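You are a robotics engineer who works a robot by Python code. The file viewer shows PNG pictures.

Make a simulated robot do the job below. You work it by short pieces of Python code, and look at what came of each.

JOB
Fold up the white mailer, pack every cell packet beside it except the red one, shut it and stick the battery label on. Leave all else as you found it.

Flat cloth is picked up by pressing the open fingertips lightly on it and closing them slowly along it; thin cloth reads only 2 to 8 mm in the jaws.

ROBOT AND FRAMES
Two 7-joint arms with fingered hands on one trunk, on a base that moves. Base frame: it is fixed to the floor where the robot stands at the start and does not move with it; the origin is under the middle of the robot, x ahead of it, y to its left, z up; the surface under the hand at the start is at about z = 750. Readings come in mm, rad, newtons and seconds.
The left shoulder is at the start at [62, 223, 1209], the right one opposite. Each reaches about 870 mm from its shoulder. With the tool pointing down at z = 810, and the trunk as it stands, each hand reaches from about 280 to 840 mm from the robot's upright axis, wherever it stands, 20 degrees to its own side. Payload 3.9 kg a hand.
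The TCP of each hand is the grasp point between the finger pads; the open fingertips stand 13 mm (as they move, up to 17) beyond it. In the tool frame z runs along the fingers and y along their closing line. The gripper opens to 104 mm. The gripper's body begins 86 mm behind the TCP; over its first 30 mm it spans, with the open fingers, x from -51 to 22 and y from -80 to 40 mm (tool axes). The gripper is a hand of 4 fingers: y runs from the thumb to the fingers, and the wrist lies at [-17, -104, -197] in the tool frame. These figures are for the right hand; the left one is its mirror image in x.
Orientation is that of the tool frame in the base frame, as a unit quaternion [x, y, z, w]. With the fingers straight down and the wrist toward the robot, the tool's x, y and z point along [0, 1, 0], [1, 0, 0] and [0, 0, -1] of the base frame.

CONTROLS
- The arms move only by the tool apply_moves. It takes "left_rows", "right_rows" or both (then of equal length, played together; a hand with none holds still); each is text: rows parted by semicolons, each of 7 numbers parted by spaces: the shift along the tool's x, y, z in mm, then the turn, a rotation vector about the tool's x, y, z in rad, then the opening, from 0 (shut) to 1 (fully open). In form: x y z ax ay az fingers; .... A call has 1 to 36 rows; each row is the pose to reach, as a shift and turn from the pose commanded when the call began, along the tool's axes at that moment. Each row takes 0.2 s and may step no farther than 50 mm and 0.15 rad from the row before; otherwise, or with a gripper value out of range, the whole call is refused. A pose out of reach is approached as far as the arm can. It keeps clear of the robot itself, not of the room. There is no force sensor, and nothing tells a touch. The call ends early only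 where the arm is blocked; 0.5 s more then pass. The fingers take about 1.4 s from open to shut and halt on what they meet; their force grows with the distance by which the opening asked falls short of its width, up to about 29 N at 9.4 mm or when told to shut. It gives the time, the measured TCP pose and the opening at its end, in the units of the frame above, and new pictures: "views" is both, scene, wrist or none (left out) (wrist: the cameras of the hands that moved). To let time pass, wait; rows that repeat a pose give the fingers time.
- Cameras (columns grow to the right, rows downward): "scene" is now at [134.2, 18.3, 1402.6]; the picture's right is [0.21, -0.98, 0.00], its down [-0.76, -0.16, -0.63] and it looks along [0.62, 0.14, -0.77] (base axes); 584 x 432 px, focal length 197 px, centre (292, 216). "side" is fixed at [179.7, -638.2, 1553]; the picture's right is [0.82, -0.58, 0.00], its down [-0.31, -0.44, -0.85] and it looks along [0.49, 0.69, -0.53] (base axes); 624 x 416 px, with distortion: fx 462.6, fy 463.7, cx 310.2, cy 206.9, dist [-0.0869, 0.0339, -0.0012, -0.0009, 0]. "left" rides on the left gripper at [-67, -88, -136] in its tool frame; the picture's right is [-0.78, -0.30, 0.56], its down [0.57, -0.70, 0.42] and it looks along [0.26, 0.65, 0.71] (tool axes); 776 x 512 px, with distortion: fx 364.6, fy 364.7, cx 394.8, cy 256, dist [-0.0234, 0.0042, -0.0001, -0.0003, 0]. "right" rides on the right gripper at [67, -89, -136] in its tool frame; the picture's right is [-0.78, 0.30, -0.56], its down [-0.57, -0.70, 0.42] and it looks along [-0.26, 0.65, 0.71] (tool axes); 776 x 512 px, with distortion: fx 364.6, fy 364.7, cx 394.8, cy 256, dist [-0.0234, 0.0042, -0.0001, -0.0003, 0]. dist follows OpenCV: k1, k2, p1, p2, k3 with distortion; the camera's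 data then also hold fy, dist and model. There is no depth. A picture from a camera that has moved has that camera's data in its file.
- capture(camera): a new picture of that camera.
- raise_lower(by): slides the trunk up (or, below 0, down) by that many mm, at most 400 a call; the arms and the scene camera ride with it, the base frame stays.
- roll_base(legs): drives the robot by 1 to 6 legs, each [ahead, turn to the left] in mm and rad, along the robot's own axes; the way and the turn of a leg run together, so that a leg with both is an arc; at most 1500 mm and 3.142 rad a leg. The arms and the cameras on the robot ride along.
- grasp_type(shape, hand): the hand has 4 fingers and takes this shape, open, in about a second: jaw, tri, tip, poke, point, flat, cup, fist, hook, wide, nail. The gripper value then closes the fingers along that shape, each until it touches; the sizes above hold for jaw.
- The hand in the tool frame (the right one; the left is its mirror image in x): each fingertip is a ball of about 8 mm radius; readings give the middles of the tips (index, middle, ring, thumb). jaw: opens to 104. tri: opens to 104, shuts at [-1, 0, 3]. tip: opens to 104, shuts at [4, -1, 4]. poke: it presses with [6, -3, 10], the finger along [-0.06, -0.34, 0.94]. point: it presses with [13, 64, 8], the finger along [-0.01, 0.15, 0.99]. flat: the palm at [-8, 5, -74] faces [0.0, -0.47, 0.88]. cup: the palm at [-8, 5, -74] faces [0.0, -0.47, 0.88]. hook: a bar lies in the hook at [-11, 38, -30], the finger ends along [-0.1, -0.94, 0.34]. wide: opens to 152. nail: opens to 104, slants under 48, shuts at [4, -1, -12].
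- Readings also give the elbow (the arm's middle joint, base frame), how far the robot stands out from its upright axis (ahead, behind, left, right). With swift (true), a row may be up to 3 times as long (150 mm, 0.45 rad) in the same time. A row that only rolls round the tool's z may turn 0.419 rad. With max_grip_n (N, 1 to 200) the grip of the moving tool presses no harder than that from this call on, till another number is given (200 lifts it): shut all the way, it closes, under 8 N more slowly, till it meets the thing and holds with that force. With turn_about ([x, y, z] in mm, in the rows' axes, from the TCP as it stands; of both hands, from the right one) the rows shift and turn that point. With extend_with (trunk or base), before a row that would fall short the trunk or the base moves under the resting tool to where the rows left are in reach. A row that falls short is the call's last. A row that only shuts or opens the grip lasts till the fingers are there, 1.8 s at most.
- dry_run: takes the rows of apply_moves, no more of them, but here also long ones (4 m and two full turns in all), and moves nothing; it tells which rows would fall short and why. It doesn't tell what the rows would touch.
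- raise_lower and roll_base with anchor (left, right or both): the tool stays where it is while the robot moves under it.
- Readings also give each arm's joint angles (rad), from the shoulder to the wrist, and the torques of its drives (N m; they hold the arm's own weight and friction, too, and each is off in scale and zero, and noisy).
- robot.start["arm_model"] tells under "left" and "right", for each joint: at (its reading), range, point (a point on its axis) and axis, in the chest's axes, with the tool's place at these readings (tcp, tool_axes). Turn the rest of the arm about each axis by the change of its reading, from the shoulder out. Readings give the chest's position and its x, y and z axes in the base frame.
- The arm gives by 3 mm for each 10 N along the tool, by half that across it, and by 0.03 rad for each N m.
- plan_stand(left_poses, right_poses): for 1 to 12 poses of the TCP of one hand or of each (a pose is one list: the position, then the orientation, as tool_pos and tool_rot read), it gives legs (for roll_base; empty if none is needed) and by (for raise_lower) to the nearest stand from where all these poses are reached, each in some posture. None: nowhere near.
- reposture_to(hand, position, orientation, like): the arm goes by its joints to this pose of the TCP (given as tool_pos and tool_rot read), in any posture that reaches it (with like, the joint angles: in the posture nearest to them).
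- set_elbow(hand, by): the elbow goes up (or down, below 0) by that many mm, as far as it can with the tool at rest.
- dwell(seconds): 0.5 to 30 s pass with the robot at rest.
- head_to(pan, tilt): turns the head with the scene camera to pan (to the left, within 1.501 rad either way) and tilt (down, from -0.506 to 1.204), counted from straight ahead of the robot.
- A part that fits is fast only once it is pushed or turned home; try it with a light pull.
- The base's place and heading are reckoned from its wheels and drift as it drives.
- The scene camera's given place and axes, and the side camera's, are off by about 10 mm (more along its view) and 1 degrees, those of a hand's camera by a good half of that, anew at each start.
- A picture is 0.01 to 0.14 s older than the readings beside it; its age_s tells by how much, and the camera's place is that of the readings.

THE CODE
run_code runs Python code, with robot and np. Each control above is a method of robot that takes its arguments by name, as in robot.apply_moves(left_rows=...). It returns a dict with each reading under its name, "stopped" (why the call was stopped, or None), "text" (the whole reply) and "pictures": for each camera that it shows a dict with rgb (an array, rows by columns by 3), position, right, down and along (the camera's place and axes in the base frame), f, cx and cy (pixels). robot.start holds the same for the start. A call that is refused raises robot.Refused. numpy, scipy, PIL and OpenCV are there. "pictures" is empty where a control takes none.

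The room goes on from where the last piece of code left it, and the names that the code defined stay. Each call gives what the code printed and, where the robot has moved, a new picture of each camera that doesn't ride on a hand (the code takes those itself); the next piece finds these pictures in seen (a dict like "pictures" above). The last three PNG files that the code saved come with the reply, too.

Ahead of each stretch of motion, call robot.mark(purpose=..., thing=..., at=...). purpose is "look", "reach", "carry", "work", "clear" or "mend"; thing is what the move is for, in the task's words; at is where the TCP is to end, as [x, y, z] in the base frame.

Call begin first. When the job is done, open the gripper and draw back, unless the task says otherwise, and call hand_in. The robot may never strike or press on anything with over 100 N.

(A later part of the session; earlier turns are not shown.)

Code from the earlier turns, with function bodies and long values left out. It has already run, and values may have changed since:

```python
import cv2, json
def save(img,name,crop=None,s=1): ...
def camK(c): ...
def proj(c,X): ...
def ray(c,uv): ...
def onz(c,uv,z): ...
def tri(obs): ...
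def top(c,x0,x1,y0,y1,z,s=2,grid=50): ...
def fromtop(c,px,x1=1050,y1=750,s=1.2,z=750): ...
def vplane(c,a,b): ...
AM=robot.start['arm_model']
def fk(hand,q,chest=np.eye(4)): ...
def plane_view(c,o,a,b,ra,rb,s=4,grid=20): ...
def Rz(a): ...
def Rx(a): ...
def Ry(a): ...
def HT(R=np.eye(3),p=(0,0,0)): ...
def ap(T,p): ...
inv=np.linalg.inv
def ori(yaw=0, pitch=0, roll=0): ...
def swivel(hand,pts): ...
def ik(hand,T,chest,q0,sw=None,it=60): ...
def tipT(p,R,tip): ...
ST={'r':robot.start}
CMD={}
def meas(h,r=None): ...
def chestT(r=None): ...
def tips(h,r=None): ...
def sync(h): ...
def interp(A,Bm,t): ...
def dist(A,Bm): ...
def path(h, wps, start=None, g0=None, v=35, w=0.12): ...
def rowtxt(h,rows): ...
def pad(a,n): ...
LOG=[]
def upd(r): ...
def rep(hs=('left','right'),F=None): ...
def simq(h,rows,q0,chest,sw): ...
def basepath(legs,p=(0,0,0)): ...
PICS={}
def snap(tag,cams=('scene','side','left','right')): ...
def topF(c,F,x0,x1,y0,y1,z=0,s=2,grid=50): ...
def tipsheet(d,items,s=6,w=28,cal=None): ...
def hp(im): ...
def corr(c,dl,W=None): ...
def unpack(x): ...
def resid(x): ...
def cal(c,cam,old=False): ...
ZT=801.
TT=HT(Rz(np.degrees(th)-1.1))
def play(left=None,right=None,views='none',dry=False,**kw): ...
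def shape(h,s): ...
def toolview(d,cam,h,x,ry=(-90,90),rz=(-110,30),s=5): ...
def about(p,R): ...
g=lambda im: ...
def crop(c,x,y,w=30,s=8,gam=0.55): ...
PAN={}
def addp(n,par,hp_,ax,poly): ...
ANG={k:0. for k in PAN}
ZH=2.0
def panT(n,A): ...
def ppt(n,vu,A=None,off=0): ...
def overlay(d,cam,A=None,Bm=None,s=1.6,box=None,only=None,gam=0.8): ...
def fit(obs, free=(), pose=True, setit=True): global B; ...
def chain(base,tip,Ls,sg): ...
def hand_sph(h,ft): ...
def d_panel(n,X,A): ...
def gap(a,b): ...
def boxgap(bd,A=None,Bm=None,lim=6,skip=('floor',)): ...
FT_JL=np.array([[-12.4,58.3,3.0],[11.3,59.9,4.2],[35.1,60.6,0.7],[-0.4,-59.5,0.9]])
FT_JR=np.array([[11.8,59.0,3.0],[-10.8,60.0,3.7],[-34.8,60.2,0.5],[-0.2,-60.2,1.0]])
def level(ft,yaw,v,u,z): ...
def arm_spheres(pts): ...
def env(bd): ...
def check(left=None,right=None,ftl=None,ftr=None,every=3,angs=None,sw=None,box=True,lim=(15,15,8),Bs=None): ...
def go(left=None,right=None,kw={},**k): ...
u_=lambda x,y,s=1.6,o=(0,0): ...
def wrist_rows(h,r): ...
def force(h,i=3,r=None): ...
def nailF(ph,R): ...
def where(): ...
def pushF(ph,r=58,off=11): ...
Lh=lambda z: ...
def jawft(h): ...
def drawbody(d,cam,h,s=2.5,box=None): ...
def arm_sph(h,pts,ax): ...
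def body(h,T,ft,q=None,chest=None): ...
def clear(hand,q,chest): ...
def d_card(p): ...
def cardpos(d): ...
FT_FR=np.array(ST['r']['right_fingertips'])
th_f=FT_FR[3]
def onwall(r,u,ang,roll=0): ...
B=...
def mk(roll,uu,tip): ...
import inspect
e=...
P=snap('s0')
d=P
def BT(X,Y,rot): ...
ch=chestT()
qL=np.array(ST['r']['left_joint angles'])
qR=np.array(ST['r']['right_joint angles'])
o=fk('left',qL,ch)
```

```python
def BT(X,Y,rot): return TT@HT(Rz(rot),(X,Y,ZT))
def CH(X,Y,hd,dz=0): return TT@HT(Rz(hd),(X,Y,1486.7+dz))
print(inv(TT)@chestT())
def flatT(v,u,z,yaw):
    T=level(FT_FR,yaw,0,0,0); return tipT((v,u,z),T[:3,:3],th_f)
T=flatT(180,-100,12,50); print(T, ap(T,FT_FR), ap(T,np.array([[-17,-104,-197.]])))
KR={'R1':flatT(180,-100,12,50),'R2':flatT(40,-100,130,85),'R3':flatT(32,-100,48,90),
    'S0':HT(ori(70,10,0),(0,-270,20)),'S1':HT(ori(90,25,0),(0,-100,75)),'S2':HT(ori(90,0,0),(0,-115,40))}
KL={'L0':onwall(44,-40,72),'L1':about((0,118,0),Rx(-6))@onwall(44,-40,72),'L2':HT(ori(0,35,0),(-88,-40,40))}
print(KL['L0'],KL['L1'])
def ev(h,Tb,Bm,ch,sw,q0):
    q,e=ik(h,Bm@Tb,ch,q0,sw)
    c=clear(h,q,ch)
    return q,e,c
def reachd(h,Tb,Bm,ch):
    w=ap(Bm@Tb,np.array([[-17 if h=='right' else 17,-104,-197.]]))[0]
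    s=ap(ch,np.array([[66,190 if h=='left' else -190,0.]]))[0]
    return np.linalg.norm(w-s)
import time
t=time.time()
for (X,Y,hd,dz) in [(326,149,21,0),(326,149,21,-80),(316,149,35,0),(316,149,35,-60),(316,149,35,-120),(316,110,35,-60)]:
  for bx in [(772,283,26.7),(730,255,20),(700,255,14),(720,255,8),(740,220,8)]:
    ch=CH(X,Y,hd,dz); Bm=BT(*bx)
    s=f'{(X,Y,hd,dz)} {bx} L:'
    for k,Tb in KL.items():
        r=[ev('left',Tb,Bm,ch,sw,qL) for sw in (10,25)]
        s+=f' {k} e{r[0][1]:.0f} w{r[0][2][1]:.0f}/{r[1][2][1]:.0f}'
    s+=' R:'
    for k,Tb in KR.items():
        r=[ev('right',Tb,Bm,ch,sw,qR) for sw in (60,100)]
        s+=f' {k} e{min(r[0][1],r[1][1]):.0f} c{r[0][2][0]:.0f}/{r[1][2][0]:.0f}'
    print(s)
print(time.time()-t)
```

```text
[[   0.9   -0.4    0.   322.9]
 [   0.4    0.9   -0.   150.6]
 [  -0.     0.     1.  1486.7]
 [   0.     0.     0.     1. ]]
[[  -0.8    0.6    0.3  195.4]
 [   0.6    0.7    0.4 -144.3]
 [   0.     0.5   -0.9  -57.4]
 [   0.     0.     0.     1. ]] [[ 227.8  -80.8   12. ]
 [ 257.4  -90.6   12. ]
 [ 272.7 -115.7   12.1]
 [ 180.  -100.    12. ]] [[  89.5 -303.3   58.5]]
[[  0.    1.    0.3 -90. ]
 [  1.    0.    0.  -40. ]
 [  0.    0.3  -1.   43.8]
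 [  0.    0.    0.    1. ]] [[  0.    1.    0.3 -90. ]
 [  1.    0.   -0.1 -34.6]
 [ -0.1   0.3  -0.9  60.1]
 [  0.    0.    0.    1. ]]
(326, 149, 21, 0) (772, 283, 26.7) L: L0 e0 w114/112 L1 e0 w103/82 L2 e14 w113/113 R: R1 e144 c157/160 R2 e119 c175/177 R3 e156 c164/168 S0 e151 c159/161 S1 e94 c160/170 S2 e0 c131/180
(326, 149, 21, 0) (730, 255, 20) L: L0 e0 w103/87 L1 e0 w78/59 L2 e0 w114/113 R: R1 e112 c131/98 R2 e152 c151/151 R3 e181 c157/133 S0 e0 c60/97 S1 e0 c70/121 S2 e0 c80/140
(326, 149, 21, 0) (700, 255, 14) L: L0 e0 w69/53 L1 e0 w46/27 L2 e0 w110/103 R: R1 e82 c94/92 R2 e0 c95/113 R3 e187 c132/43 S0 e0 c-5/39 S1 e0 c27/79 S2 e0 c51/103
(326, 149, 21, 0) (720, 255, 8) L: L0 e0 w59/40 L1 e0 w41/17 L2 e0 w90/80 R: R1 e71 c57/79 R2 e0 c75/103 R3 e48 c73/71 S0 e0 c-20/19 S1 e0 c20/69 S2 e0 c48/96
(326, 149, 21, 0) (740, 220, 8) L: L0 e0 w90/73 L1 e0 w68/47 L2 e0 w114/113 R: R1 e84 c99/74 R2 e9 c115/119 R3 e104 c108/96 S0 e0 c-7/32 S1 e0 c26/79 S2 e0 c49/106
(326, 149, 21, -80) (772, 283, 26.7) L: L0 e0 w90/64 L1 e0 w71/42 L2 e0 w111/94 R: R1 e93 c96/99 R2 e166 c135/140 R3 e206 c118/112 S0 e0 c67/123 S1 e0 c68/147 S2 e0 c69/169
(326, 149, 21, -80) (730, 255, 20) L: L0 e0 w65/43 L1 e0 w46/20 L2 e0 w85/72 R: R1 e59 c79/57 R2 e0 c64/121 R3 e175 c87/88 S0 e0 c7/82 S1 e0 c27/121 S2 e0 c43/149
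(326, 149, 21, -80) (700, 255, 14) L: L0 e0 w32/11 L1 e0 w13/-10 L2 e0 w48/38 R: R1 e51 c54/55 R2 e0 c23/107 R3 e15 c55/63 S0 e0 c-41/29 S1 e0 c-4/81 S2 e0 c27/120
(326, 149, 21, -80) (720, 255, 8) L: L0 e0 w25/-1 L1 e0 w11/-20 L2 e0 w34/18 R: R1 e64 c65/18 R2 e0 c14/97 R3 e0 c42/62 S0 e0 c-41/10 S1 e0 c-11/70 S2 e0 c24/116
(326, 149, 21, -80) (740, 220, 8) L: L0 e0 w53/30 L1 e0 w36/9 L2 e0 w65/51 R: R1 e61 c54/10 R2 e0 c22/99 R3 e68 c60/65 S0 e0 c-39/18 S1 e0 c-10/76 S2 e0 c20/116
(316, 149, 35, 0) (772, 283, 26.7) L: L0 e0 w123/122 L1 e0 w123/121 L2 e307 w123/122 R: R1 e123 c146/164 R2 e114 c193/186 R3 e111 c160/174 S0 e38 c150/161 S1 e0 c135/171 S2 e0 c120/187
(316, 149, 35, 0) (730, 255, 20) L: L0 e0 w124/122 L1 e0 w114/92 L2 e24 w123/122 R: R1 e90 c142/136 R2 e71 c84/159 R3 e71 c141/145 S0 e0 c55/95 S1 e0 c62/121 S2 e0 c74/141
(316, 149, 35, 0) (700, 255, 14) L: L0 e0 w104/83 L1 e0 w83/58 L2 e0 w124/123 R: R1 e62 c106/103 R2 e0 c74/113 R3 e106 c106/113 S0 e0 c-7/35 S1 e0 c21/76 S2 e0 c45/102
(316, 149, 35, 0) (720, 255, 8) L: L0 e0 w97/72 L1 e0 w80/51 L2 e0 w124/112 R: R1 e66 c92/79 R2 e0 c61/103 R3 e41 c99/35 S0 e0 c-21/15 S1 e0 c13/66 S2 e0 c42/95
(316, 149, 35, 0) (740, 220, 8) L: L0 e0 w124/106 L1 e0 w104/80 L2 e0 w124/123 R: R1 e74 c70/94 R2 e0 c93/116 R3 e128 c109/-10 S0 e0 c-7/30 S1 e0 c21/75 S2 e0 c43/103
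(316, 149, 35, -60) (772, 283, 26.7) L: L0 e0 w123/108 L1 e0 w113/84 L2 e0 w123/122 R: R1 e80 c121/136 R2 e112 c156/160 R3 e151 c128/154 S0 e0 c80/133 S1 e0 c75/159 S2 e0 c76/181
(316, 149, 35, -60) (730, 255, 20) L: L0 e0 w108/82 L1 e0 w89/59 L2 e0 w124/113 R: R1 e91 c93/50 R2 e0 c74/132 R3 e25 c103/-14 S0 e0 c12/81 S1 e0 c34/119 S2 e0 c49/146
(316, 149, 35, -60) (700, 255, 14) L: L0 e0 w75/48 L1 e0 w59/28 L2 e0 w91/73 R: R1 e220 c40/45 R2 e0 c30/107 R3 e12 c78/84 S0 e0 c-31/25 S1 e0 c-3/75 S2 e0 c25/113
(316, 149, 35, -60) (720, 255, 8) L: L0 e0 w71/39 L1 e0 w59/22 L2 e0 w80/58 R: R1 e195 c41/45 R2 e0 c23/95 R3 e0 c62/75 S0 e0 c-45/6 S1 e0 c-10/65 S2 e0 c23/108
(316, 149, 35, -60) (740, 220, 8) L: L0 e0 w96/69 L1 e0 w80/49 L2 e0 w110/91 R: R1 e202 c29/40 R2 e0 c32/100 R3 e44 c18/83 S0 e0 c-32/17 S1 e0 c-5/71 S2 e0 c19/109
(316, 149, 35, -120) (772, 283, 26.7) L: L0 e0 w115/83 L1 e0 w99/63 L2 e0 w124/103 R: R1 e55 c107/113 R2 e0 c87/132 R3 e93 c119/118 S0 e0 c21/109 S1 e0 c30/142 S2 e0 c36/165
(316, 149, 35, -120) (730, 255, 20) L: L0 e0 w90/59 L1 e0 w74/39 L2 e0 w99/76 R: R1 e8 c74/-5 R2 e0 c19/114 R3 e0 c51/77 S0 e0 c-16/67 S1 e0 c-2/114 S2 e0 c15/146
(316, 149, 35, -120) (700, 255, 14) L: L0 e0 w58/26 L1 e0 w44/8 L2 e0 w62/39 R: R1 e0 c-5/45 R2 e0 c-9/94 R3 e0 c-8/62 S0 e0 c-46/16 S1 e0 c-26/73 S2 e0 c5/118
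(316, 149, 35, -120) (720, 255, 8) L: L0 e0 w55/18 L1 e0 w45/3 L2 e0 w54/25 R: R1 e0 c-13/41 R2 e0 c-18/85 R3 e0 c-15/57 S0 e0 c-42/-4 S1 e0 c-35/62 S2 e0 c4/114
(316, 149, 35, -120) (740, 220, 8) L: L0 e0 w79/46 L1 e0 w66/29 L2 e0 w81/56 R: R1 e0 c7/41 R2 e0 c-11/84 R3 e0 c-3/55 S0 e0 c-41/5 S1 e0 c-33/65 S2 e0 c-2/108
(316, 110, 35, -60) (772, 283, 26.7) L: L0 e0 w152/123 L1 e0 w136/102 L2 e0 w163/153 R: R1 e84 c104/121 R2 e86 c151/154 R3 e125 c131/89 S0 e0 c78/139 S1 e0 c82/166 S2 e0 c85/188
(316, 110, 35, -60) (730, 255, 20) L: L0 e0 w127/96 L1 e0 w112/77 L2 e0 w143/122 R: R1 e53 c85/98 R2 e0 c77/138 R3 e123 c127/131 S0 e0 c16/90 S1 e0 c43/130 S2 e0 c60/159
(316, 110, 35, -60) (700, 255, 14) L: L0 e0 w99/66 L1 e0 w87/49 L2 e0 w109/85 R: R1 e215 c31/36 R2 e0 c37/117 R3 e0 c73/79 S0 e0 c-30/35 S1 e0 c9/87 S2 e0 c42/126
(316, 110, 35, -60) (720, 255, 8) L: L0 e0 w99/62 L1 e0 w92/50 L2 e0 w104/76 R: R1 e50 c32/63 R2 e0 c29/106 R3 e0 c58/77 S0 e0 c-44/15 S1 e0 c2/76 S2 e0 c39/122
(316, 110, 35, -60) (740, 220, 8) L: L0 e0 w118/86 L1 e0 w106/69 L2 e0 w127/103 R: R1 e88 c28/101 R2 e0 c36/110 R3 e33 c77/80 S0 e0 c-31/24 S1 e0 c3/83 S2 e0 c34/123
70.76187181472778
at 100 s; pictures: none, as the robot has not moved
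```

```python
print(robot.start['stands out'])
for r in LOG[:12]: print(r['clock'], r['stands out'], r['robot x, y, heading'], r['stopped'])
im=np.clip(255*(P['side']['rgb']/255.)**0.55,0,255).astype(np.uint8)
save(im,'a.png',crop=(60,250,320,416),s=4)
im=np.clip(255*(robot.start['pictures']['side']['rgb']/255.)**0.55,0,255).astype(np.uint8)
save(im,'b.png',s=1.7)
im=np.clip(255*(robot.start['pictures']['scene']['rgb']/255.)**0.55,0,255).astype(np.uint8)
save(im,'c.png',s=1.7)
```

```text
[563.0, 235.0, 575.0, 550.0]
3.4 [563.0, 235.0, 581.0, 550.0] [2.7, 0.7, -0.0] None
7.1 [563.0, 235.0, 339.0, 457.0] [2.7, 0.7, -0.0] None
11.5 [565.0, 237.0, 339.0, 458.0] [222.5, 169.2, 0.565] None
12.4 [540.0, 237.0, 339.0, 457.0] [222.4, 169.1, 0.564] None
15.7 [607.0, 237.0, 336.0, 387.0] [222.4, 169.1, 0.564] None
18.5 [607.0, 237.0, 342.0, 329.0] [222.4, 169.1, 0.564] None
19.6 [607.0, 237.0, 342.0, 334.0] [222.4, 169.1, 0.564] None
20.5 [607.0, 237.0, 342.0, 332.0] [222.4, 169.1, 0.564] None
21.8 [607.0, 237.0, 342.0, 333.0] [222.4, 169.1, 0.564] None
23.9 [608.0, 237.0, 341.0, 350.0] [222.4, 169.1, 0.564] None
25.6 [603.0, 237.0, 388.0, 330.0] [222.4, 169.1, 0.564] stopped in row 7 (left hand): the arm was blocked; the commanded pose is now the measured one
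26.9 [606.0, 237.0, 327.0, 331.0] [222.4, 169.1, 0.564] None
at 100 s; pictures: a.png, b.png, c.png
```

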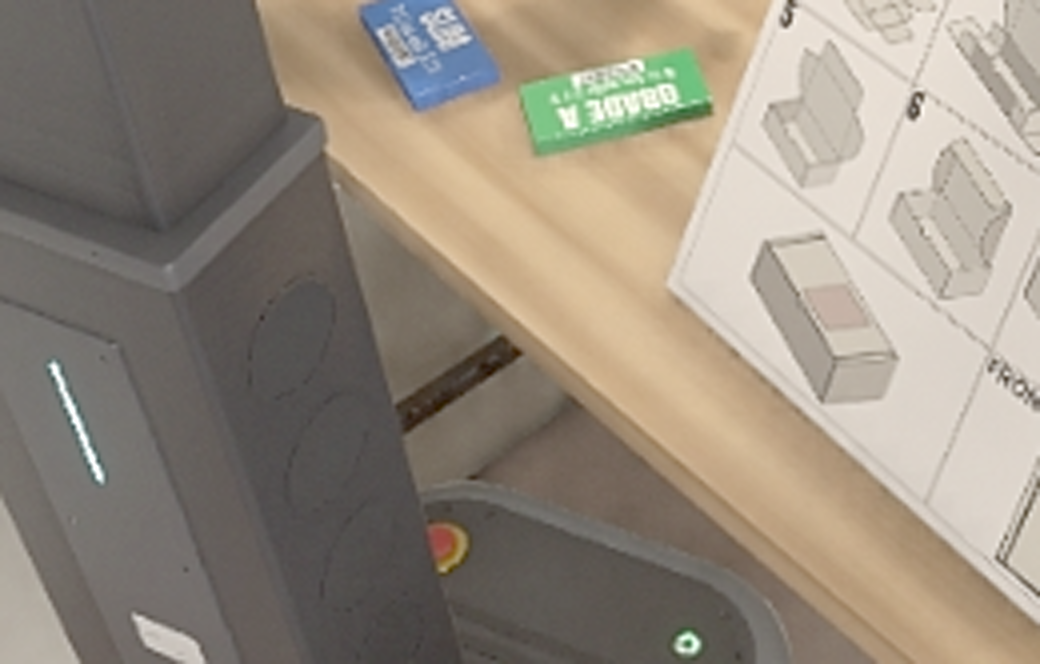

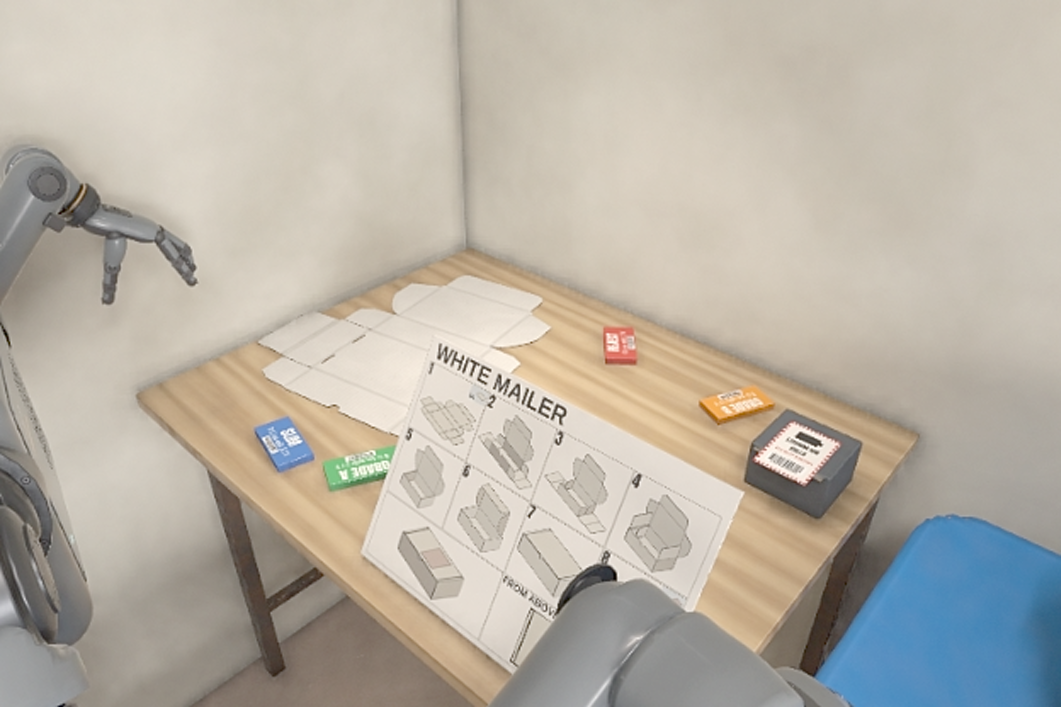

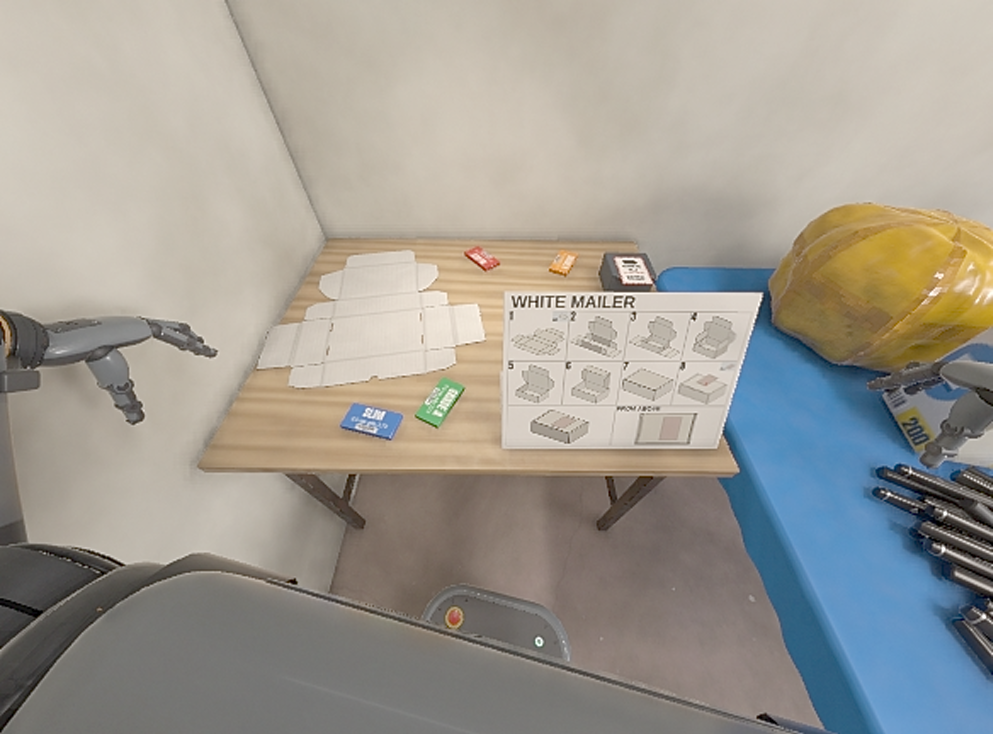

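```python
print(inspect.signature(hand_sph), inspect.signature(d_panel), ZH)
o=hand_sph('right',FT_FR); print(type(o), [np.shape(x) for x in o] if isinstance(o,tuple) else o.shape)
np.set_printoptions(linewidth=200,suppress=True,precision=1)
bd=body('right',np.eye(4),FT_FR); print(type(bd)); print(bd if not isinstance(bd,tuple) else bd[0])
def drawbody(im,c,bd,s,col=(0,255,0)):
    for p in bd:
        uv=proj(c,p[None,:3])[0]; z=(p[:3]-c['position'])@c['along']
        if z>20: cv2.circle(im,(int((uv[0]+.5)*s),int((uv[1]+.5)*s)),int(p[3]*c['f']/z*s),col,1)
    return im
c=cal(P['side'],'side'); print(c.keys())
```

```text
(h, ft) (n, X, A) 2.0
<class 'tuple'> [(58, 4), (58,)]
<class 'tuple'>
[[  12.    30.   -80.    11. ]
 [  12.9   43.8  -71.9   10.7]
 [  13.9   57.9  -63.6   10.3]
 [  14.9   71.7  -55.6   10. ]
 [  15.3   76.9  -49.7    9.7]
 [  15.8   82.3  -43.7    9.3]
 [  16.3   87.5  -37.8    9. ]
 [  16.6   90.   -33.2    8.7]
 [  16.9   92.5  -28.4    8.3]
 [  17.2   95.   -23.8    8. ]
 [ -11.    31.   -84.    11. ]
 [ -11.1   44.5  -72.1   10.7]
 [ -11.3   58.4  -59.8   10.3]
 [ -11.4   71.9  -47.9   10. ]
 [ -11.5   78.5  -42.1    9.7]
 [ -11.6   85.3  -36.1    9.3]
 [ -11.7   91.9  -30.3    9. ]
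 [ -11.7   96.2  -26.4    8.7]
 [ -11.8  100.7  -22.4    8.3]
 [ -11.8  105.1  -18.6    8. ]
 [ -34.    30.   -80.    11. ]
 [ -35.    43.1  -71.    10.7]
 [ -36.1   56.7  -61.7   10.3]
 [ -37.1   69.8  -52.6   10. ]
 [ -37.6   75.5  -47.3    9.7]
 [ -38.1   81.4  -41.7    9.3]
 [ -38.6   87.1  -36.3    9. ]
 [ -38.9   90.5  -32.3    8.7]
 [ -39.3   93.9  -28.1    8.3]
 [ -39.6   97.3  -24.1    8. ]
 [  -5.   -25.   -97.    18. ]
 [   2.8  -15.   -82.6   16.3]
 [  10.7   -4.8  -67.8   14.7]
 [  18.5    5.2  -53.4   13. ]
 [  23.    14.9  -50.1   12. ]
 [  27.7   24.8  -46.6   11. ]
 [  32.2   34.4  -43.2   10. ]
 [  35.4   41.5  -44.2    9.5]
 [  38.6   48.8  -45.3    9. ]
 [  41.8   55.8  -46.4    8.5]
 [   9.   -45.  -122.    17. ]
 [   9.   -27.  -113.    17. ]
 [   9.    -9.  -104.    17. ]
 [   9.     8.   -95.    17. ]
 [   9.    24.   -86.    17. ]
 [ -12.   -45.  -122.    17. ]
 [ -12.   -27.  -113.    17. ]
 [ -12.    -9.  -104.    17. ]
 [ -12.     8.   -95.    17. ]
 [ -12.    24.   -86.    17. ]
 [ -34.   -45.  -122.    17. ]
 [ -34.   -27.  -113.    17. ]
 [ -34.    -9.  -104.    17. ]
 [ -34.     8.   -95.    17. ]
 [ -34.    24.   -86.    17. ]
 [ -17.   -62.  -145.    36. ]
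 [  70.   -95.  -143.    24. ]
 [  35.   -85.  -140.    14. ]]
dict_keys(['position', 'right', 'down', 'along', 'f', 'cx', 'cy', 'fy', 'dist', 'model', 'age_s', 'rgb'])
at 100 s; pictures: none, as the robot has not moved
```

```python
bR=body('right',meas('right'),FT_FR,qR,ch0:=chestT()); bL=body('left',meas('left'),tips('left') if False else np.array(ST['r']['left_fingertips']),qL,ch0)
def gam(im,g_=0.6): return np.clip(255*(im/255.)**g_,0,255).astype(np.uint8)
def bodyview(d,cam,bds,s=3):
    c=cal(d[cam],cam); im=cv2.resize(gam(d[cam]['rgb']),None,fx=s,fy=s,interpolation=cv2.INTER_CUBIC)
    for b in bds: drawbody(im,c,b[0],s)
    return im
im=bodyview(P,'side',[bR,bL],5); save(im[800:1250,900:2000],'a.png')
im=bodyview(P,'right',[bR],1.4); save(im,'b.png')
im=bodyview(P,'scene',[bR,bL],5); save(im[1300:1900,1400:2500],'c.png')
```

```text
at 100 s; pictures: a.png, b.png, c.png
```

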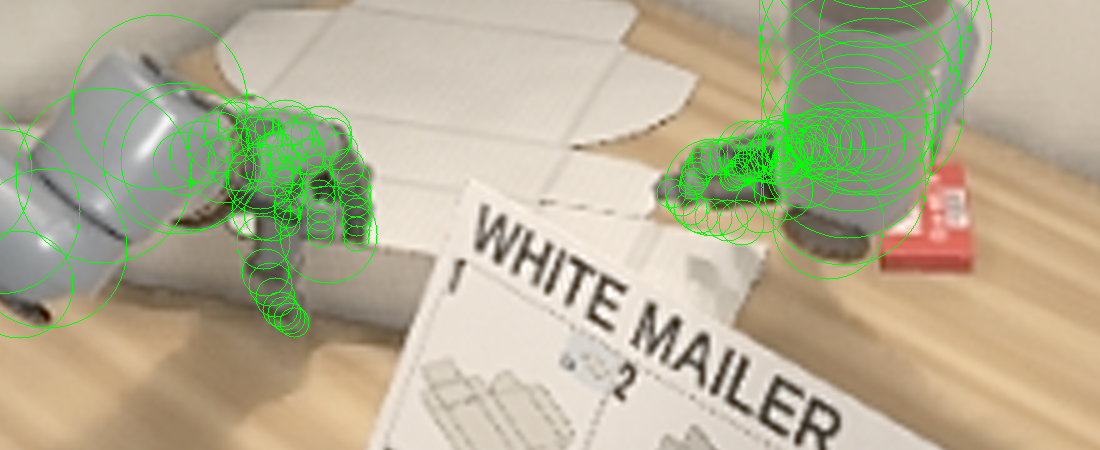

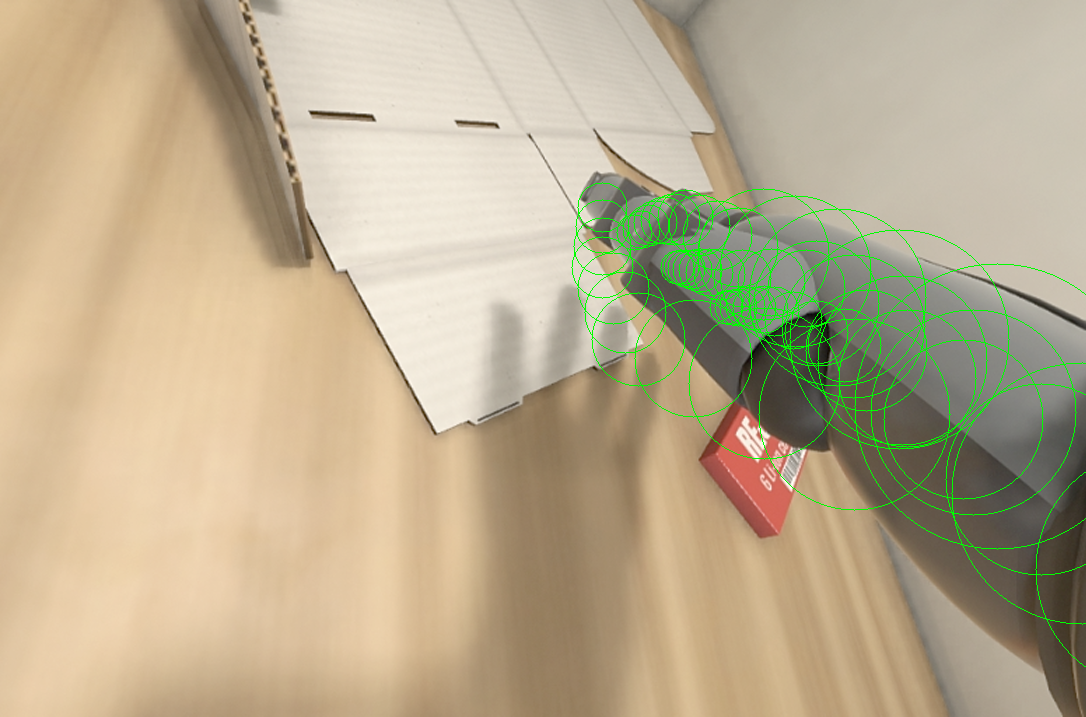

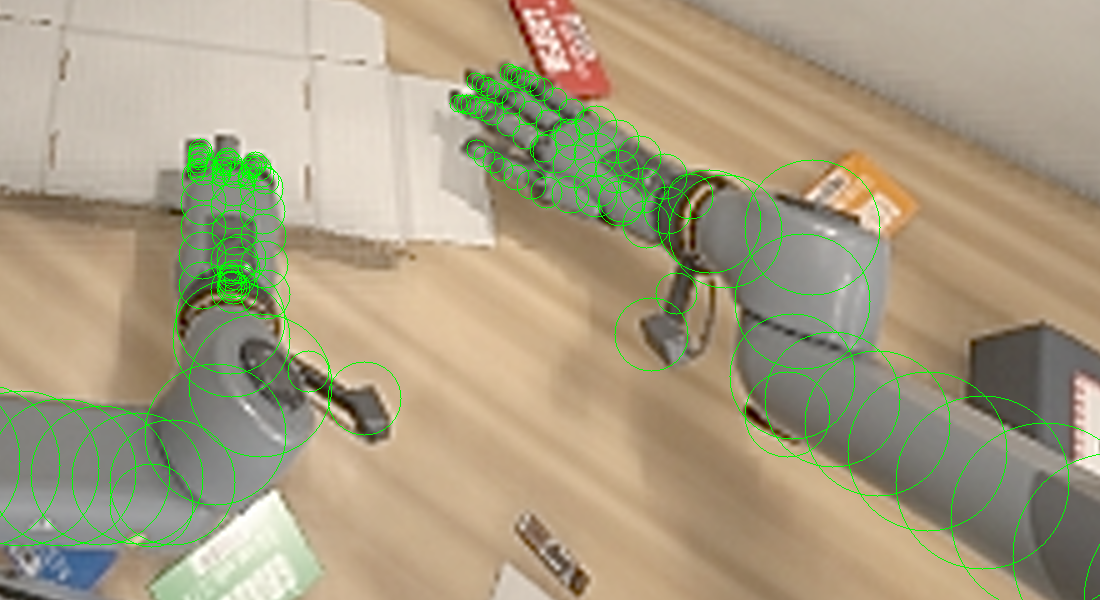

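```python
from scipy.spatial import ConvexHull
ORD=['floor','F','K','lid','tuck','eFL','eFR','eKL','eKR','wL','wR','oL','oR','sL','sR','iL','iR']
HULL={n:PAN[n][3][ConvexHull(PAN[n][3]).vertices] for n in ORD}
def _area(Pn):
    x,y=Pn[:,0],Pn[:,1]; x1,y1=np.roll(x,-1),np.roll(y,-1); c=x*y1-x1*y; A=c.sum()/2
    return abs(A),np.array([((x+x1)*c).sum(),((y+y1)*c).sum()])/(6*A)
AREA={n:_area(HULL[n]) for n in ORD}
CLEN={'F':231,'K':231,'lid':215,'tuck':204,'wL':138,'wR':138,'oL':154,'oR':154,'sL':146,'sR':146,'iL':146,'iR':146,'eFL':66,'eFR':66,'eKL':66,'eKR':66}
KPER=100/230.  # Nmm/rad per mm
RHO=0.45e-6*9.81 # N/mm2
def rotax(p,a,deg):
    t=np.radians(deg); c,s=np.cos(t),np.sin(t); x,y=a
    R=np.array([[c+x*x*(1-c),x*y*(1-c),y*s],[x*y*(1-c),c+y*y*(1-c),-x*s],[-y*s,x*s,c]])
    T=np.eye(4); T[:3,:3]=R; q=np.array([p[0],p[1],ZH]); T[:3,3]=q-R@q; return T
def allT(A,root=np.eye(4)):
    o={'floor':root@rotax((-75.5,0),(0,-1),A.get('pitch',0))}
    for n in ORD[1:]:
        pa,p,a,_=PAN[n]; o[n]=o[pa]@rotax(p,a,A.get(n,0)+(A.get('pitch',0) if n=='F' else 0))
    return o
def dpoly(n,T,X):
    L=(X-T[:3,3])@T[:3,:3]; h=L[:,2]-ZH; Pn=HULL[n]; E=np.roll(Pn,-1,0)-Pn
    D=L[:,None,:2]-Pn[None]; t=np.clip((D*E).sum(2)/(E*E).sum(1),0,1)
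    d2=((D-t[...,None]*E)**2).sum(2).min(1)
    ins=((E[None,:,0]*D[...,1]-E[None,:,1]*D[...,0])>=0).all(1); d2[ins]=0
    return np.sqrt(d2+h*h),L
def edgepts(n,step=12):
    Pn=HULL[n]; o=[]
    for a,b in zip(Pn,np.roll(Pn,-1,0)):
        m=max(1,int(np.linalg.norm(b-a)/step)); o+= [a+(b-a)*i/m for i in range(m)]
    o=np.array(o); return np.c_[o,np.full(len(o),ZH)]
EP={n:edgepts(n) for n in ORD}
class Sim:
    def __init__(s,A,SET,dofs,pp=()):
        s.A=dict(A); s.A.setdefault('pitch',0.); s.SET=dict(SET); s.dofs=list(dofs); s.pp=list(pp)
    def geo(s,A,root,S,pans):
        Ts=allT(A,root); g=[]; U=0
        for n in ORD:
            T=Ts[n]; a,c=AREA[n]; U+=a*RHO*(T[2,0]*c[0]+T[2,1]*c[1]+T[2,2]*ZH+T[2,3])
        for n in pans:
            T=Ts[n]
            if len(S): g.append(dpoly(n,T,S[:,:3])[0]-S[:,3]-1.25)
            g.append(HULL[n]@T[2,:2]+T[2,2]*ZH+T[2,3]-ZH+0.05)
        for a,b in s.pp:
            X=EP[a]@Ts[a][:3,:3].T+Ts[a][:3,3]; g.append(dpoly(b,Ts[b],X)[0]-2.3)
        return np.concatenate(g),U
    def mom(s,n,A):
        if n=='pitch': n='F'; th=A['F']+A['pitch']
        else: th=A[n]
        k=KPER*CLEN[n]; st=max(s.SET.get(n,0),0.6*(th-27)); M=k*np.radians(th-st); K=k*np.radians(1)
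        if th>145: M+=200*(th-145); K+=200
        return M,K
    def step(s,S,root=np.eye(4),pans=None,it=25):
        pans=pans or [n for n in ORD if n!='F']; kc=3.
        for i in range(it):
            g0,U0=s.geo(s.A,root,S,pans); J=np.zeros((len(g0),len(s.dofs))); gu=np.zeros(len(s.dofs))
            for j,n in enumerate(s.dofs):
                A=dict(s.A); A[n]+=0.01; g1,U1=s.geo(A,root,S,pans); J[:,j]=(g1-g0)/0.01; gu[j]=(U1-U0)/0.01
            MK=np.array([s.mom(n,s.A) for n in s.dofs]); gr=gu+MK[:,0]*np.radians(1); Hd=MK[:,1]*np.radians(1)
            near=(g0<15)&(np.abs(J).sum(1)>1e-6); Jn=J[near]; gn=g0[near]; d=np.zeros(len(gr)); act=gn<0
            for k in range(15):
                Ja=Jn[act]; d=np.linalg.solve(np.diag(Hd*1.3)+kc*Ja.T@Ja,-gr-kc*Ja.T@gn[act]); a2=gn+Jn@d<0
                if (a2==act).all(): break
                act=a2 if k<8 else act|a2
            m=np.abs(d).max()
            if m>3: d*=3/m
            for j,n in enumerate(s.dofs): s.A[n]+=d[j]
            if m<0.08: break
        for n in s.dofs:
            if n!='pitch': s.SET[n]=max(s.SET.get(n,0),0.6*(s.A[n]-27))
        s.con=[]; Ts=allT(s.A,root)
        if len(S):
            for n in pans:
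                dd,L=dpoly(n,Ts[n],S[:,:3]); gp=dd-S[:,3]-1.25; i=int(np.argmin(gp))
                if gp[i]<0.3: s.con.append(f"{n}<{i}@({L[i,0]:.0f},{L[i,1]:.0f},{L[i,2]-ZH:+.0f}) {max(0,-kc*gp[gp<0].sum()):.1f}N")
        return s.A
    def txt(s): return ' '.join(f"{n}={s.A[n]:.0f}" for n in s.dofs)+' | '+'; '.join(s.con)
# check the transform convention against panT
A=dict(ANG); A.update(K=40,lid=20,oR=30,iR=15,eKL=50,wR=10); Ts=allT(A)
print(max(np.abs(Ts[n]-panT(n,A)).max() for n in ORD))
sm=Sim({**ANG,'K':72},{'K':72},['K','lid','tuck']); sm.step(np.zeros((0,4))); print(sm.txt())
print(sum(AREA[n][0] for n in ORD)*RHO)
```

```text
2.842170943040401e-14
K=54 lid=-11 tuck=-1 | 
0.83194563375
at 100 s; pictures: none, as the robot has not moved
```

```python
def sphB(h,Tb,ft):
    s,_=hand_sph(h,ft); s=np.array(s,float); w=np.array([[-17 if h=='right' else 17,-104,-197,42.]])
    s=np.vstack([s,w]); return np.c_[ap(Tb,s[:,:3]),s[:,3]]
print(FT_JL, FT_JR, th_f)
def ftjaw(h,g_):
    op=np.array([[12,59,3],[-11,60,4],[-35,60,0],[0,-60,1.]]); sh=np.array([[7,8,4],[-11,8,4],[-30,8,0],[0,-9,3.]])
    f=sh+(op-sh)*g_
    if h=='left': f[:,0]*=-1
    return f
def Rth(v,u,z,yaw,pitch=0,roll=0): return tipT((v,u,z),ori(yaw,pitch,roll),th_f)
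def Rarc(phi,r,u,yaw,off=10,pitch=0,roll=0):
    p=np.radians(phi); return Rth(75.5+r*np.cos(p)+off*np.sin(p),u,2+r*np.sin(p)-off*np.cos(p),yaw,pitch,roll)
def Lhold(ang,roll=0,r=40,uu=-40): return about((0,118,0),Rx(-roll))@onwall(r,uu,ang)
def runsim(keys,sm,n=4,every=1,pans=None):
    for (a,b) in zip(keys[:-1],keys[1:]):
        for i in range(1,n+1):
            t=i/n; TR=interp(a[0],b[0],t); ang=a[1]+(b[1]-a[1])*t; ro=a[2]+(b[2]-a[2])*t
            root=about((0,118,0),Rx(-ro)); sm.A['F']=ang
            S=np.vstack([sphB('right',TR,FT_FR),sphB('left',Lhold(ang,ro),ftjaw('left',0.01))])
            sm.step(S,root,pans=pans)
            if i%every==0: print(np.round(ap(TR,th_f[None])[0]),f'F{ang:.0f} ro{ro:.1f}',sm.txt(),'low',np.round((S[:59,2]-S[:59,3]).min()))
keys=[(Rth(140,-205,40,45),72,6),(Rth(155,-150,40,50),72,6),(Rth(165,-85,42,55),85,5),(Rarc(38,120,-80,62),103,0),(Rarc(60,115,-80,70),103,0),(Rarc(85,100,-80,78),95,0),(Rarc(105,75,-80,82),82,0),(Rarc(125,60,-80,82),72,0),(Rarc(143,58,-80,82),72,0)]
sm=Sim(ANG,{'F':72},['pitch','K','lid','tuck','wR','eKR','oR'])
t=time.time(); runsim(keys,sm,n=6,every=2,pans=['floor','K','lid','tuck','wR','wL','eKR','eKL','oR','iR']); print(time.time()-t)
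```

```text
[[-12.4  58.3   3. ]
 [ 11.3  59.9   4.2]
 [ 35.1  60.6   0.7]
 [ -0.4 -59.5   0.9]] [[ 11.8  59.    3. ]
 [-10.8  60.    3.7]
 [-34.8  60.2   0.5]
 [ -0.2 -60.2   1. ]] [ 41.8  55.8 -46.4]
[ 145. -187.   40.] F72 ro6.0 pitch=3 K=-3 lid=-1 tuck=-1 wR=-1 eKR=-1 oR=-6 |  low 4.0
[ 150. -168.   40.] F72 ro6.0 pitch=3 K=-3 lid=-1 tuck=-1 wR=3 eKR=-1 oR=-6 | wR<6@(190,-163,-9) 0.1N low 4.0
[ 155. -150.   40.] F72 ro6.0 pitch=3 K=0 lid=-5 tuck=-1 wR=23 eKR=-1 oR=-6 | wR<3@(186,-159,-11) 0.5N low 4.0
[ 158. -128.   41.] F76 ro5.7 pitch=3 K=7 lid=-3 tuck=-1 wR=21 eKR=-1 oR=-6 | wR<2@(184,-147,-11) 0.6N; eKR<34@(148,-175,-7) 0.0N low 5.0
[ 162. -107.   41.] F81 ro5.3 pitch=6 K=6 lid=-5 tuck=-1 wR=37 eKR=-1 oR=-6 | lid<3@(194,-114,-9) 0.2N; wR<44@(174,-160,-14) 1.1N; eKR<33@(150,-165,-11) 0.0N low 6.0
[165. -85.  42.] F85 ro5.0 pitch=9 K=12 lid=-3 tuck=-1 wR=36 eKR=-1 oR=-6 | wR<43@(175,-147,-18) 0.8N low 6.0
[169. -83.  51.] F91 ro3.3 pitch=8 K=20 lid=5 tuck=-1 wR=37 eKR=-1 oR=-6 | wR<43@(190,-143,-18) 0.9N low 15.0
[172. -82.  59.] F97 ro1.7 pitch=-0 K=33 lid=18 tuck=-1 wR=39 eKR=-1 oR=-4 | wR<42@(220,-157,-18) 0.8N low 24.0
[176. -80.  68.] F103 ro0.0 pitch=-0 K=35 lid=22 tuck=-1 wR=37 eKR=-1 oR=0 | wR<42@(239,-150,-18) 0.7N low 32.0
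[165. -80.  78.] F103 ro0.0 pitch=-0 K=39 lid=24 tuck=-1 wR=34 eKR=-1 oR=0 | wR<42@(242,-150,-18) 0.6N low 42.0
[153. -80.  87.] F103 ro0.0 pitch=-0 K=43 lid=26 tuck=-0 wR=31 eKR=-1 oR=0 | wR<42@(246,-149,-18) 0.6N low 51.0
[142. -80.  97.] F103 ro0.0 pitch=-0 K=51 lid=23 tuck=-0 wR=23 eKR=-1 oR=0 | lid<39@(190,-80,-10) 0.4N; wR<41@(255,-167,-18) 0.3N low 61.0
[126. -80.  98.] F100 ro0.0 pitch=-0 K=61 lid=19 tuck=-0 wR=13 eKR=-1 oR=0 | lid<39@(183,-80,-10) 0.7N; wR<41@(249,-166,-18) 0.1N low 62.0
[110. -80.  99.] F98 ro0.0 pitch=-0 K=71 lid=16 tuck=-0 wR=8 eKR=-0 oR=0 | lid<39@(177,-80,-9) 0.9N low 64.0
[ 94. -80. 101.] F95 ro0.0 pitch=-0 K=80 lid=18 tuck=0 wR=8 eKR=-0 oR=0 | lid<39@(175,-80,-9) 0.9N low 65.0
[ 85. -80.  93.] F91 ro0.0 pitch=-0 K=87 lid=15 tuck=0 wR=8 eKR=-0 oR=0 | lid<39@(165,-80,-9) 1.0N low 57.0
[ 75. -80.  85.] F86 ro0.0 pitch=-0 K=95 lid=11 tuck=0 wR=8 eKR=0 oR=0 | lid<39@(157,-80,-9) 1.1N low 49.0
[ 66. -80.  77.] F82 ro0.0 pitch=-0 K=104 lid=8 tuck=0 wR=8 eKR=0 oR=0 | K<39@(151,-80,-9) 0.0N; lid<39@(149,-80,-9) 1.2N low 41.0
[ 60. -80.  70.] F79 ro0.0 pitch=-0 K=110 lid=7 tuck=1 wR=8 eKR=0 oR=0 | K<39@(145,-80,-10) 0.7N; lid<39@(144,-80,-9) 0.5N low 35.0
[ 55. -80.  64.] F75 ro0.0 pitch=-0 K=117 lid=9 tuck=1 wR=8 eKR=1 oR=0 | K<39@(140,-80,-9) 1.3N low 28.0
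[ 49. -80.  57.] F72 ro0.0 pitch=-0 K=124 lid=11 tuck=1 wR=8 eKR=1 oR=0 | K<39@(136,-80,-9) 1.4N low 21.0
[ 45. -80.  53.] F72 ro0.0 pitch=-0 K=130 lid=12 tuck=1 wR=8 eKR=1 oR=0 | K<39@(134,-80,-9) 1.5N; lid<103@(288,-49,+18) 0.0N low 17.0
[ 40. -80.  49.] F72 ro0.0 pitch=-0 K=136 lid=2 tuck=1 wR=8 eKR=1 oR=0 | K<39@(134,-80,-9) 1.9N; lid<103@(286,-49,+18) 0.1N low 13.0
[ 35. -80.  45.] F72 ro0.0 pitch=-0 K=143 lid=-7 tuck=1 wR=8 eKR=1 oR=0 | K<36@(127,-102,-11) 2.5N; lid<103@(285,-49,+18) 0.2N low 9.0
11.00233244895935
at 100 s; pictures: none, as the robot has not moved
```

```python
RK=[Rth(140,-205,40,42),Rth(160,-85,42,52),Rarc(38,115,-80,60),Rarc(85,100,-80,76),Rarc(105,75,-80,80,roll=-4),Rarc(143,58,-80,80,pitch=-8,roll=-12)]
LK=[Lhold(72,0),Lhold(72,6),Lhold(103,0)]
for (X,Y,hd,dz) in [(323,151,21,-60),(323,151,35,-40),(323,151,35,-80),(320,151,42,-60)]:
  for bx in [(720,252,10),(735,245,14),(705,250,14),(730,250,20)]:
    ch=CH(X,Y,hd,dz); Bm=BT(*bx)
    s=f'{(X,Y,hd,dz)} {bx} L:'
    for Tb in LK:
        r=[ev('left',Tb,Bm,ch,sw,qL) for sw in (10,25)]
        s+=f' e{r[0][1]:.0f} w{r[0][2][1]:.0f}/{r[1][2][1]:.0f}'
    s+=' R:'
    q=qR
    for Tb in RK:
        q,e,c=ev('right',Tb,Bm,ch,85,q if e<1 else qR)
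        s+=f' e{e:.0f} c{c[0]:.0f} k{q[3]:.2f}'
    print(s)
```

```text
(323, 151, 21, -60) (720, 252, 10) L: e0 w41/18 e0 w24/-3 e0 w73/35 R: e0 c67 k0.95 e0 c104 k0.85 e0 c123 k0.77 e0 c132 k1.08 e0 c115 k1.11 e0 c105 k1.25
(323, 151, 21, -60) (735, 245, 14) L: e0 w64/42 e0 w45/20 e0 w86/51 R: e0 c89 k0.77 e0 c113 k0.68 e0 c130 k0.57 e0 c137 k0.93 e0 c124 k0.98 e0 c111 k1.15
(323, 151, 21, -60) (705, 250, 14) L: e0 w47/27 e0 w27/5 e0 w71/34 R: e0 c74 k0.91 e0 c106 k0.84 e0 c124 k0.76 e0 c133 k1.07 e0 c117 k1.10 e0 c105 k1.25
(323, 151, 21, -60) (730, 250, 20) L: e0 w78/58 e0 w57/34 e0 w90/55 R: e0 c106 k0.61 e0 c118 k0.54 e0 c139 k0.40 e0 c144 k0.82 e0 c130 k0.88 e0 c118 k1.08
(323, 151, 35, -40) (720, 252, 10) L: e0 w82/54 e0 w66/35 e0 w106/72 R: e0 c68 k0.96 e0 c112 k0.94 e0 c135 k0.88 e0 c139 k1.15 e0 c119 k1.17 e0 c104 k1.29
(323, 151, 35, -40) (735, 245, 14) L: e0 w103/79 e0 w85/56 e0 w120/89 R: e0 c96 k0.80 e0 c125 k0.79 e0 c144 k0.72 e0 c149 k1.03 e0 c132 k1.05 e0 c114 k1.20
(323, 151, 35, -40) (705, 250, 14) L: e0 w86/62 e0 w68/40 e0 w106/71 R: e0 c75 k0.93 e0 c115 k0.93 e0 c137 k0.87 e0 c141 k1.15 e0 c121 k1.16 e0 c104 k1.29
(323, 151, 35, -40) (730, 250, 20) L: e0 w117/95 e0 w96/70 e0 w121/93 R: e0 c115 k0.67 e0 c133 k0.69 e0 c152 k0.60 e0 c156 k0.95 e0 c142 k0.98 e0 c125 k1.15
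(323, 151, 35, -80) (720, 252, 10) L: e0 w67/36 e0 w54/18 e0 w99/59 R: e0 c57 k1.12 e0 c98 k1.09 e0 c116 k1.05 e0 c122 k1.30 e0 c107 k1.32 e0 c99 k1.45
(323, 151, 35, -80) (735, 245, 14) L: e0 w88/59 e0 w72/39 e0 w112/75 R: e0 c77 k0.98 e0 c106 k0.97 e0 c125 k0.92 e0 c129 k1.19 e0 c115 k1.21 e0 c104 k1.36
(323, 151, 35, -80) (705, 250, 14) L: e0 w71/43 e0 w55/23 e0 w98/59 R: e0 c65 k1.10 e0 c100 k1.09 e0 c118 k1.05 e0 c124 k1.30 e0 c110 k1.32 e0 c99 k1.45
(323, 151, 35, -80) (730, 250, 20) L: e0 w101/74 e0 w82/52 e0 w115/79 R: e0 c93 k0.88 e0 c115 k0.90 e0 c134 k0.83 e0 c138 k1.11 e0 c123 k1.15 e0 c112 k1.31
(320, 151, 42, -60) (720, 252, 10) L: e0 w94/63 e0 w81/45 e0 w120/84 R: e0 c58 k1.05 e0 c103 k1.05 e0 c124 k1.01 e0 c128 k1.26 e0 c110 k1.28 e0 c94 k1.40
(320, 151, 42, -60) (735, 245, 14) L: e0 w114/86 e0 w98/66 e0 w130/101 R: e0 c85 k0.91 e0 c114 k0.94 e0 c133 k0.88 e0 c137 k1.15 e0 c122 k1.17 e0 c105 k1.32
(320, 151, 42, -60) (705, 250, 14) L: e0 w97/69 e0 w81/49 e0 w119/83 R: e0 c66 k1.03 e0 c106 k1.05 e0 c126 k1.01 e0 c131 k1.26 e0 c113 k1.28 e0 c95 k1.40
(320, 151, 42, -60) (730, 250, 20) L: e0 w127/101 e0 w108/78 e0 w130/105 R: e0 c103 k0.81 e0 c123 k0.86 e0 c142 k0.80 e0 c145 k1.09 e0 c130 k1.11 e0 c116 k1.27
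at 100 s; pictures: none, as the robot has not moved
```

```python
robot.mark(purpose='reach',thing='front wall of the white mailer',at=ap(B,Lhold(72)[None,:3,3])[0].tolist())
r=upd(robot.raise_lower(by=-65,anchor='both')); print(r['stopped']); sync('left'); sync('right'); rep()
c=cal(P['scene'],'scene'); cs=cal(P['side'],'side')
im=topF(cs,TT,900,1150,-320,200,z=ZT+15,s=2); save(im,'a.png')
```

```text
None
left jaw w 52.5 tcp [-95.3 -40.   43.4] err [-2.  -0.9  0.2] 0.001 sw 16 clr 165 82 q [0.176, 0.096, -1.417, 1.192, -0.764, -1.223, 1.869]
   tips [[-61.4, -51.2, 48.1], [-61.7, -29.3, 47.3], [-61.9, -8.9, 51.3], [-129.0, -40.3, 32.2]]
right flat w 95.8 tcp [ -46.5 -292.8   41.6] err [ 0.5 -0.6  0.2] 0.006 sw 108 clr 107 527 q [0.325, 1.166, -1.318, 1.396, -0.079, 0.129, 1.07]
   tips [[23.7, -226.5, 65.2], [48.0, -245.3, 60.1], [56.6, -272.8, 65.7], [-22.6, -227.1, 87.7]]
at 101 s; pictures: scene, side, a.png
```

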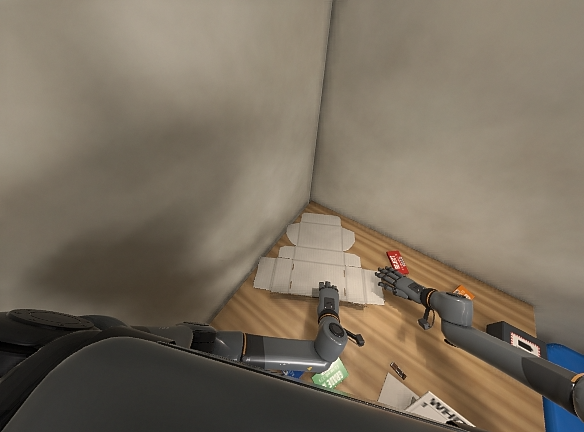

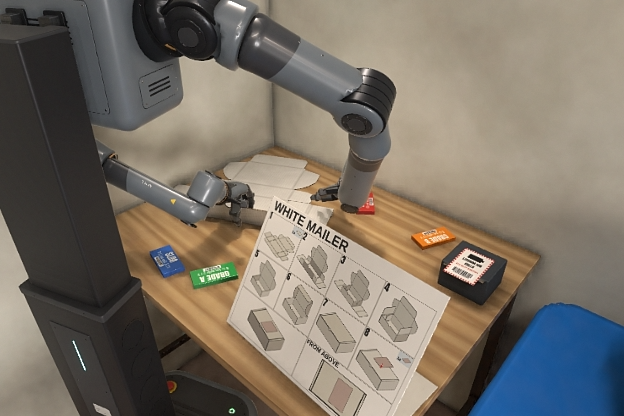

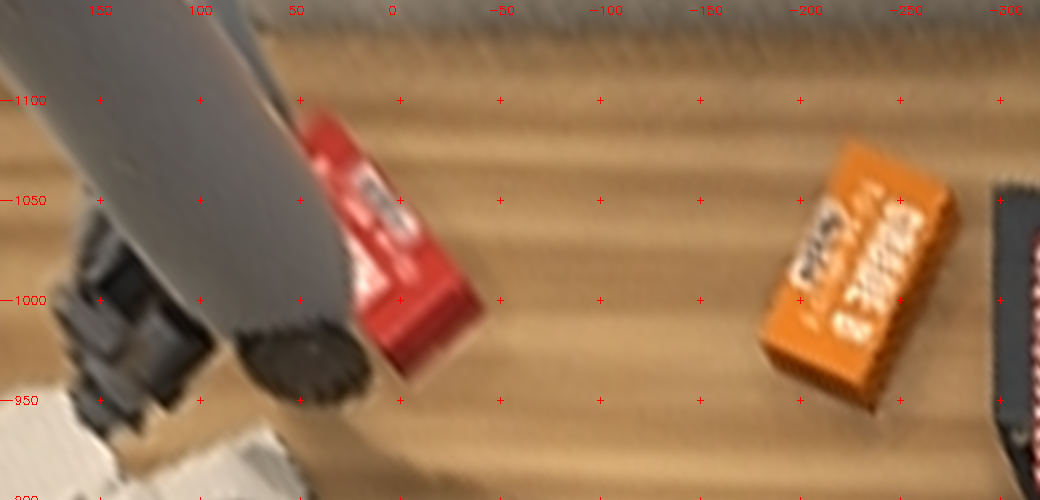

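```python
G=Lhold(72,0,r=36)
print(G)
L=path('left',[(B@G,0.3),(B@G,0.0)],v=20)
L=L+[L[-1]]
print(len(L))
go(left=L,box=False)
P=snap('s31'); save(overlay(P,'left',s=1.5),'a.png'); im=overlay(P,'right',s=1.5); save(im,'b.png')
print(ST['r']['left_fingertips'],ST['r']['left_gripper_width'])
```

```text
[[  0.    1.    0.3 -87.6]
 [  1.    0.    0.  -40. ]
 [  0.    0.3  -1.   36.2]
 [  0.    0.    0.    1. ]]
6
 2 hh(141, cam, cam) | l e0 sw17 j6 -1.2 j7 2.0 env(141, 87, 14.2) 
 5 hh(141, cam, cam) | l e0 sw17 j6 -1.2 j7 2.0 env(141, 87, 14.2) 
DRY 6 ['every row is in reach']
left jaw w 6.8 tcp [-87.9 -41.1  36.3] err [-0.4 -1.1  0.1] 0.002 sw 17 clr 161 88 q [0.192, 0.07, -1.442, 1.1, -0.831, -1.22, 1.96]
   tips [[-79.2, -48.2, 36.0], [-77.9, -30.4, 36.2], [-79.4, -11.3, 38.9], [-92.5, -41.0, 34.9]]
[[-7.1, 8.2, 3.0], [10.7, 9.5, 3.2], [29.8, 8.9, 0.1], [0.1, -4.8, -0.1]] 6.8
at 105 s; pictures: scene, side, a.png, b.png
```

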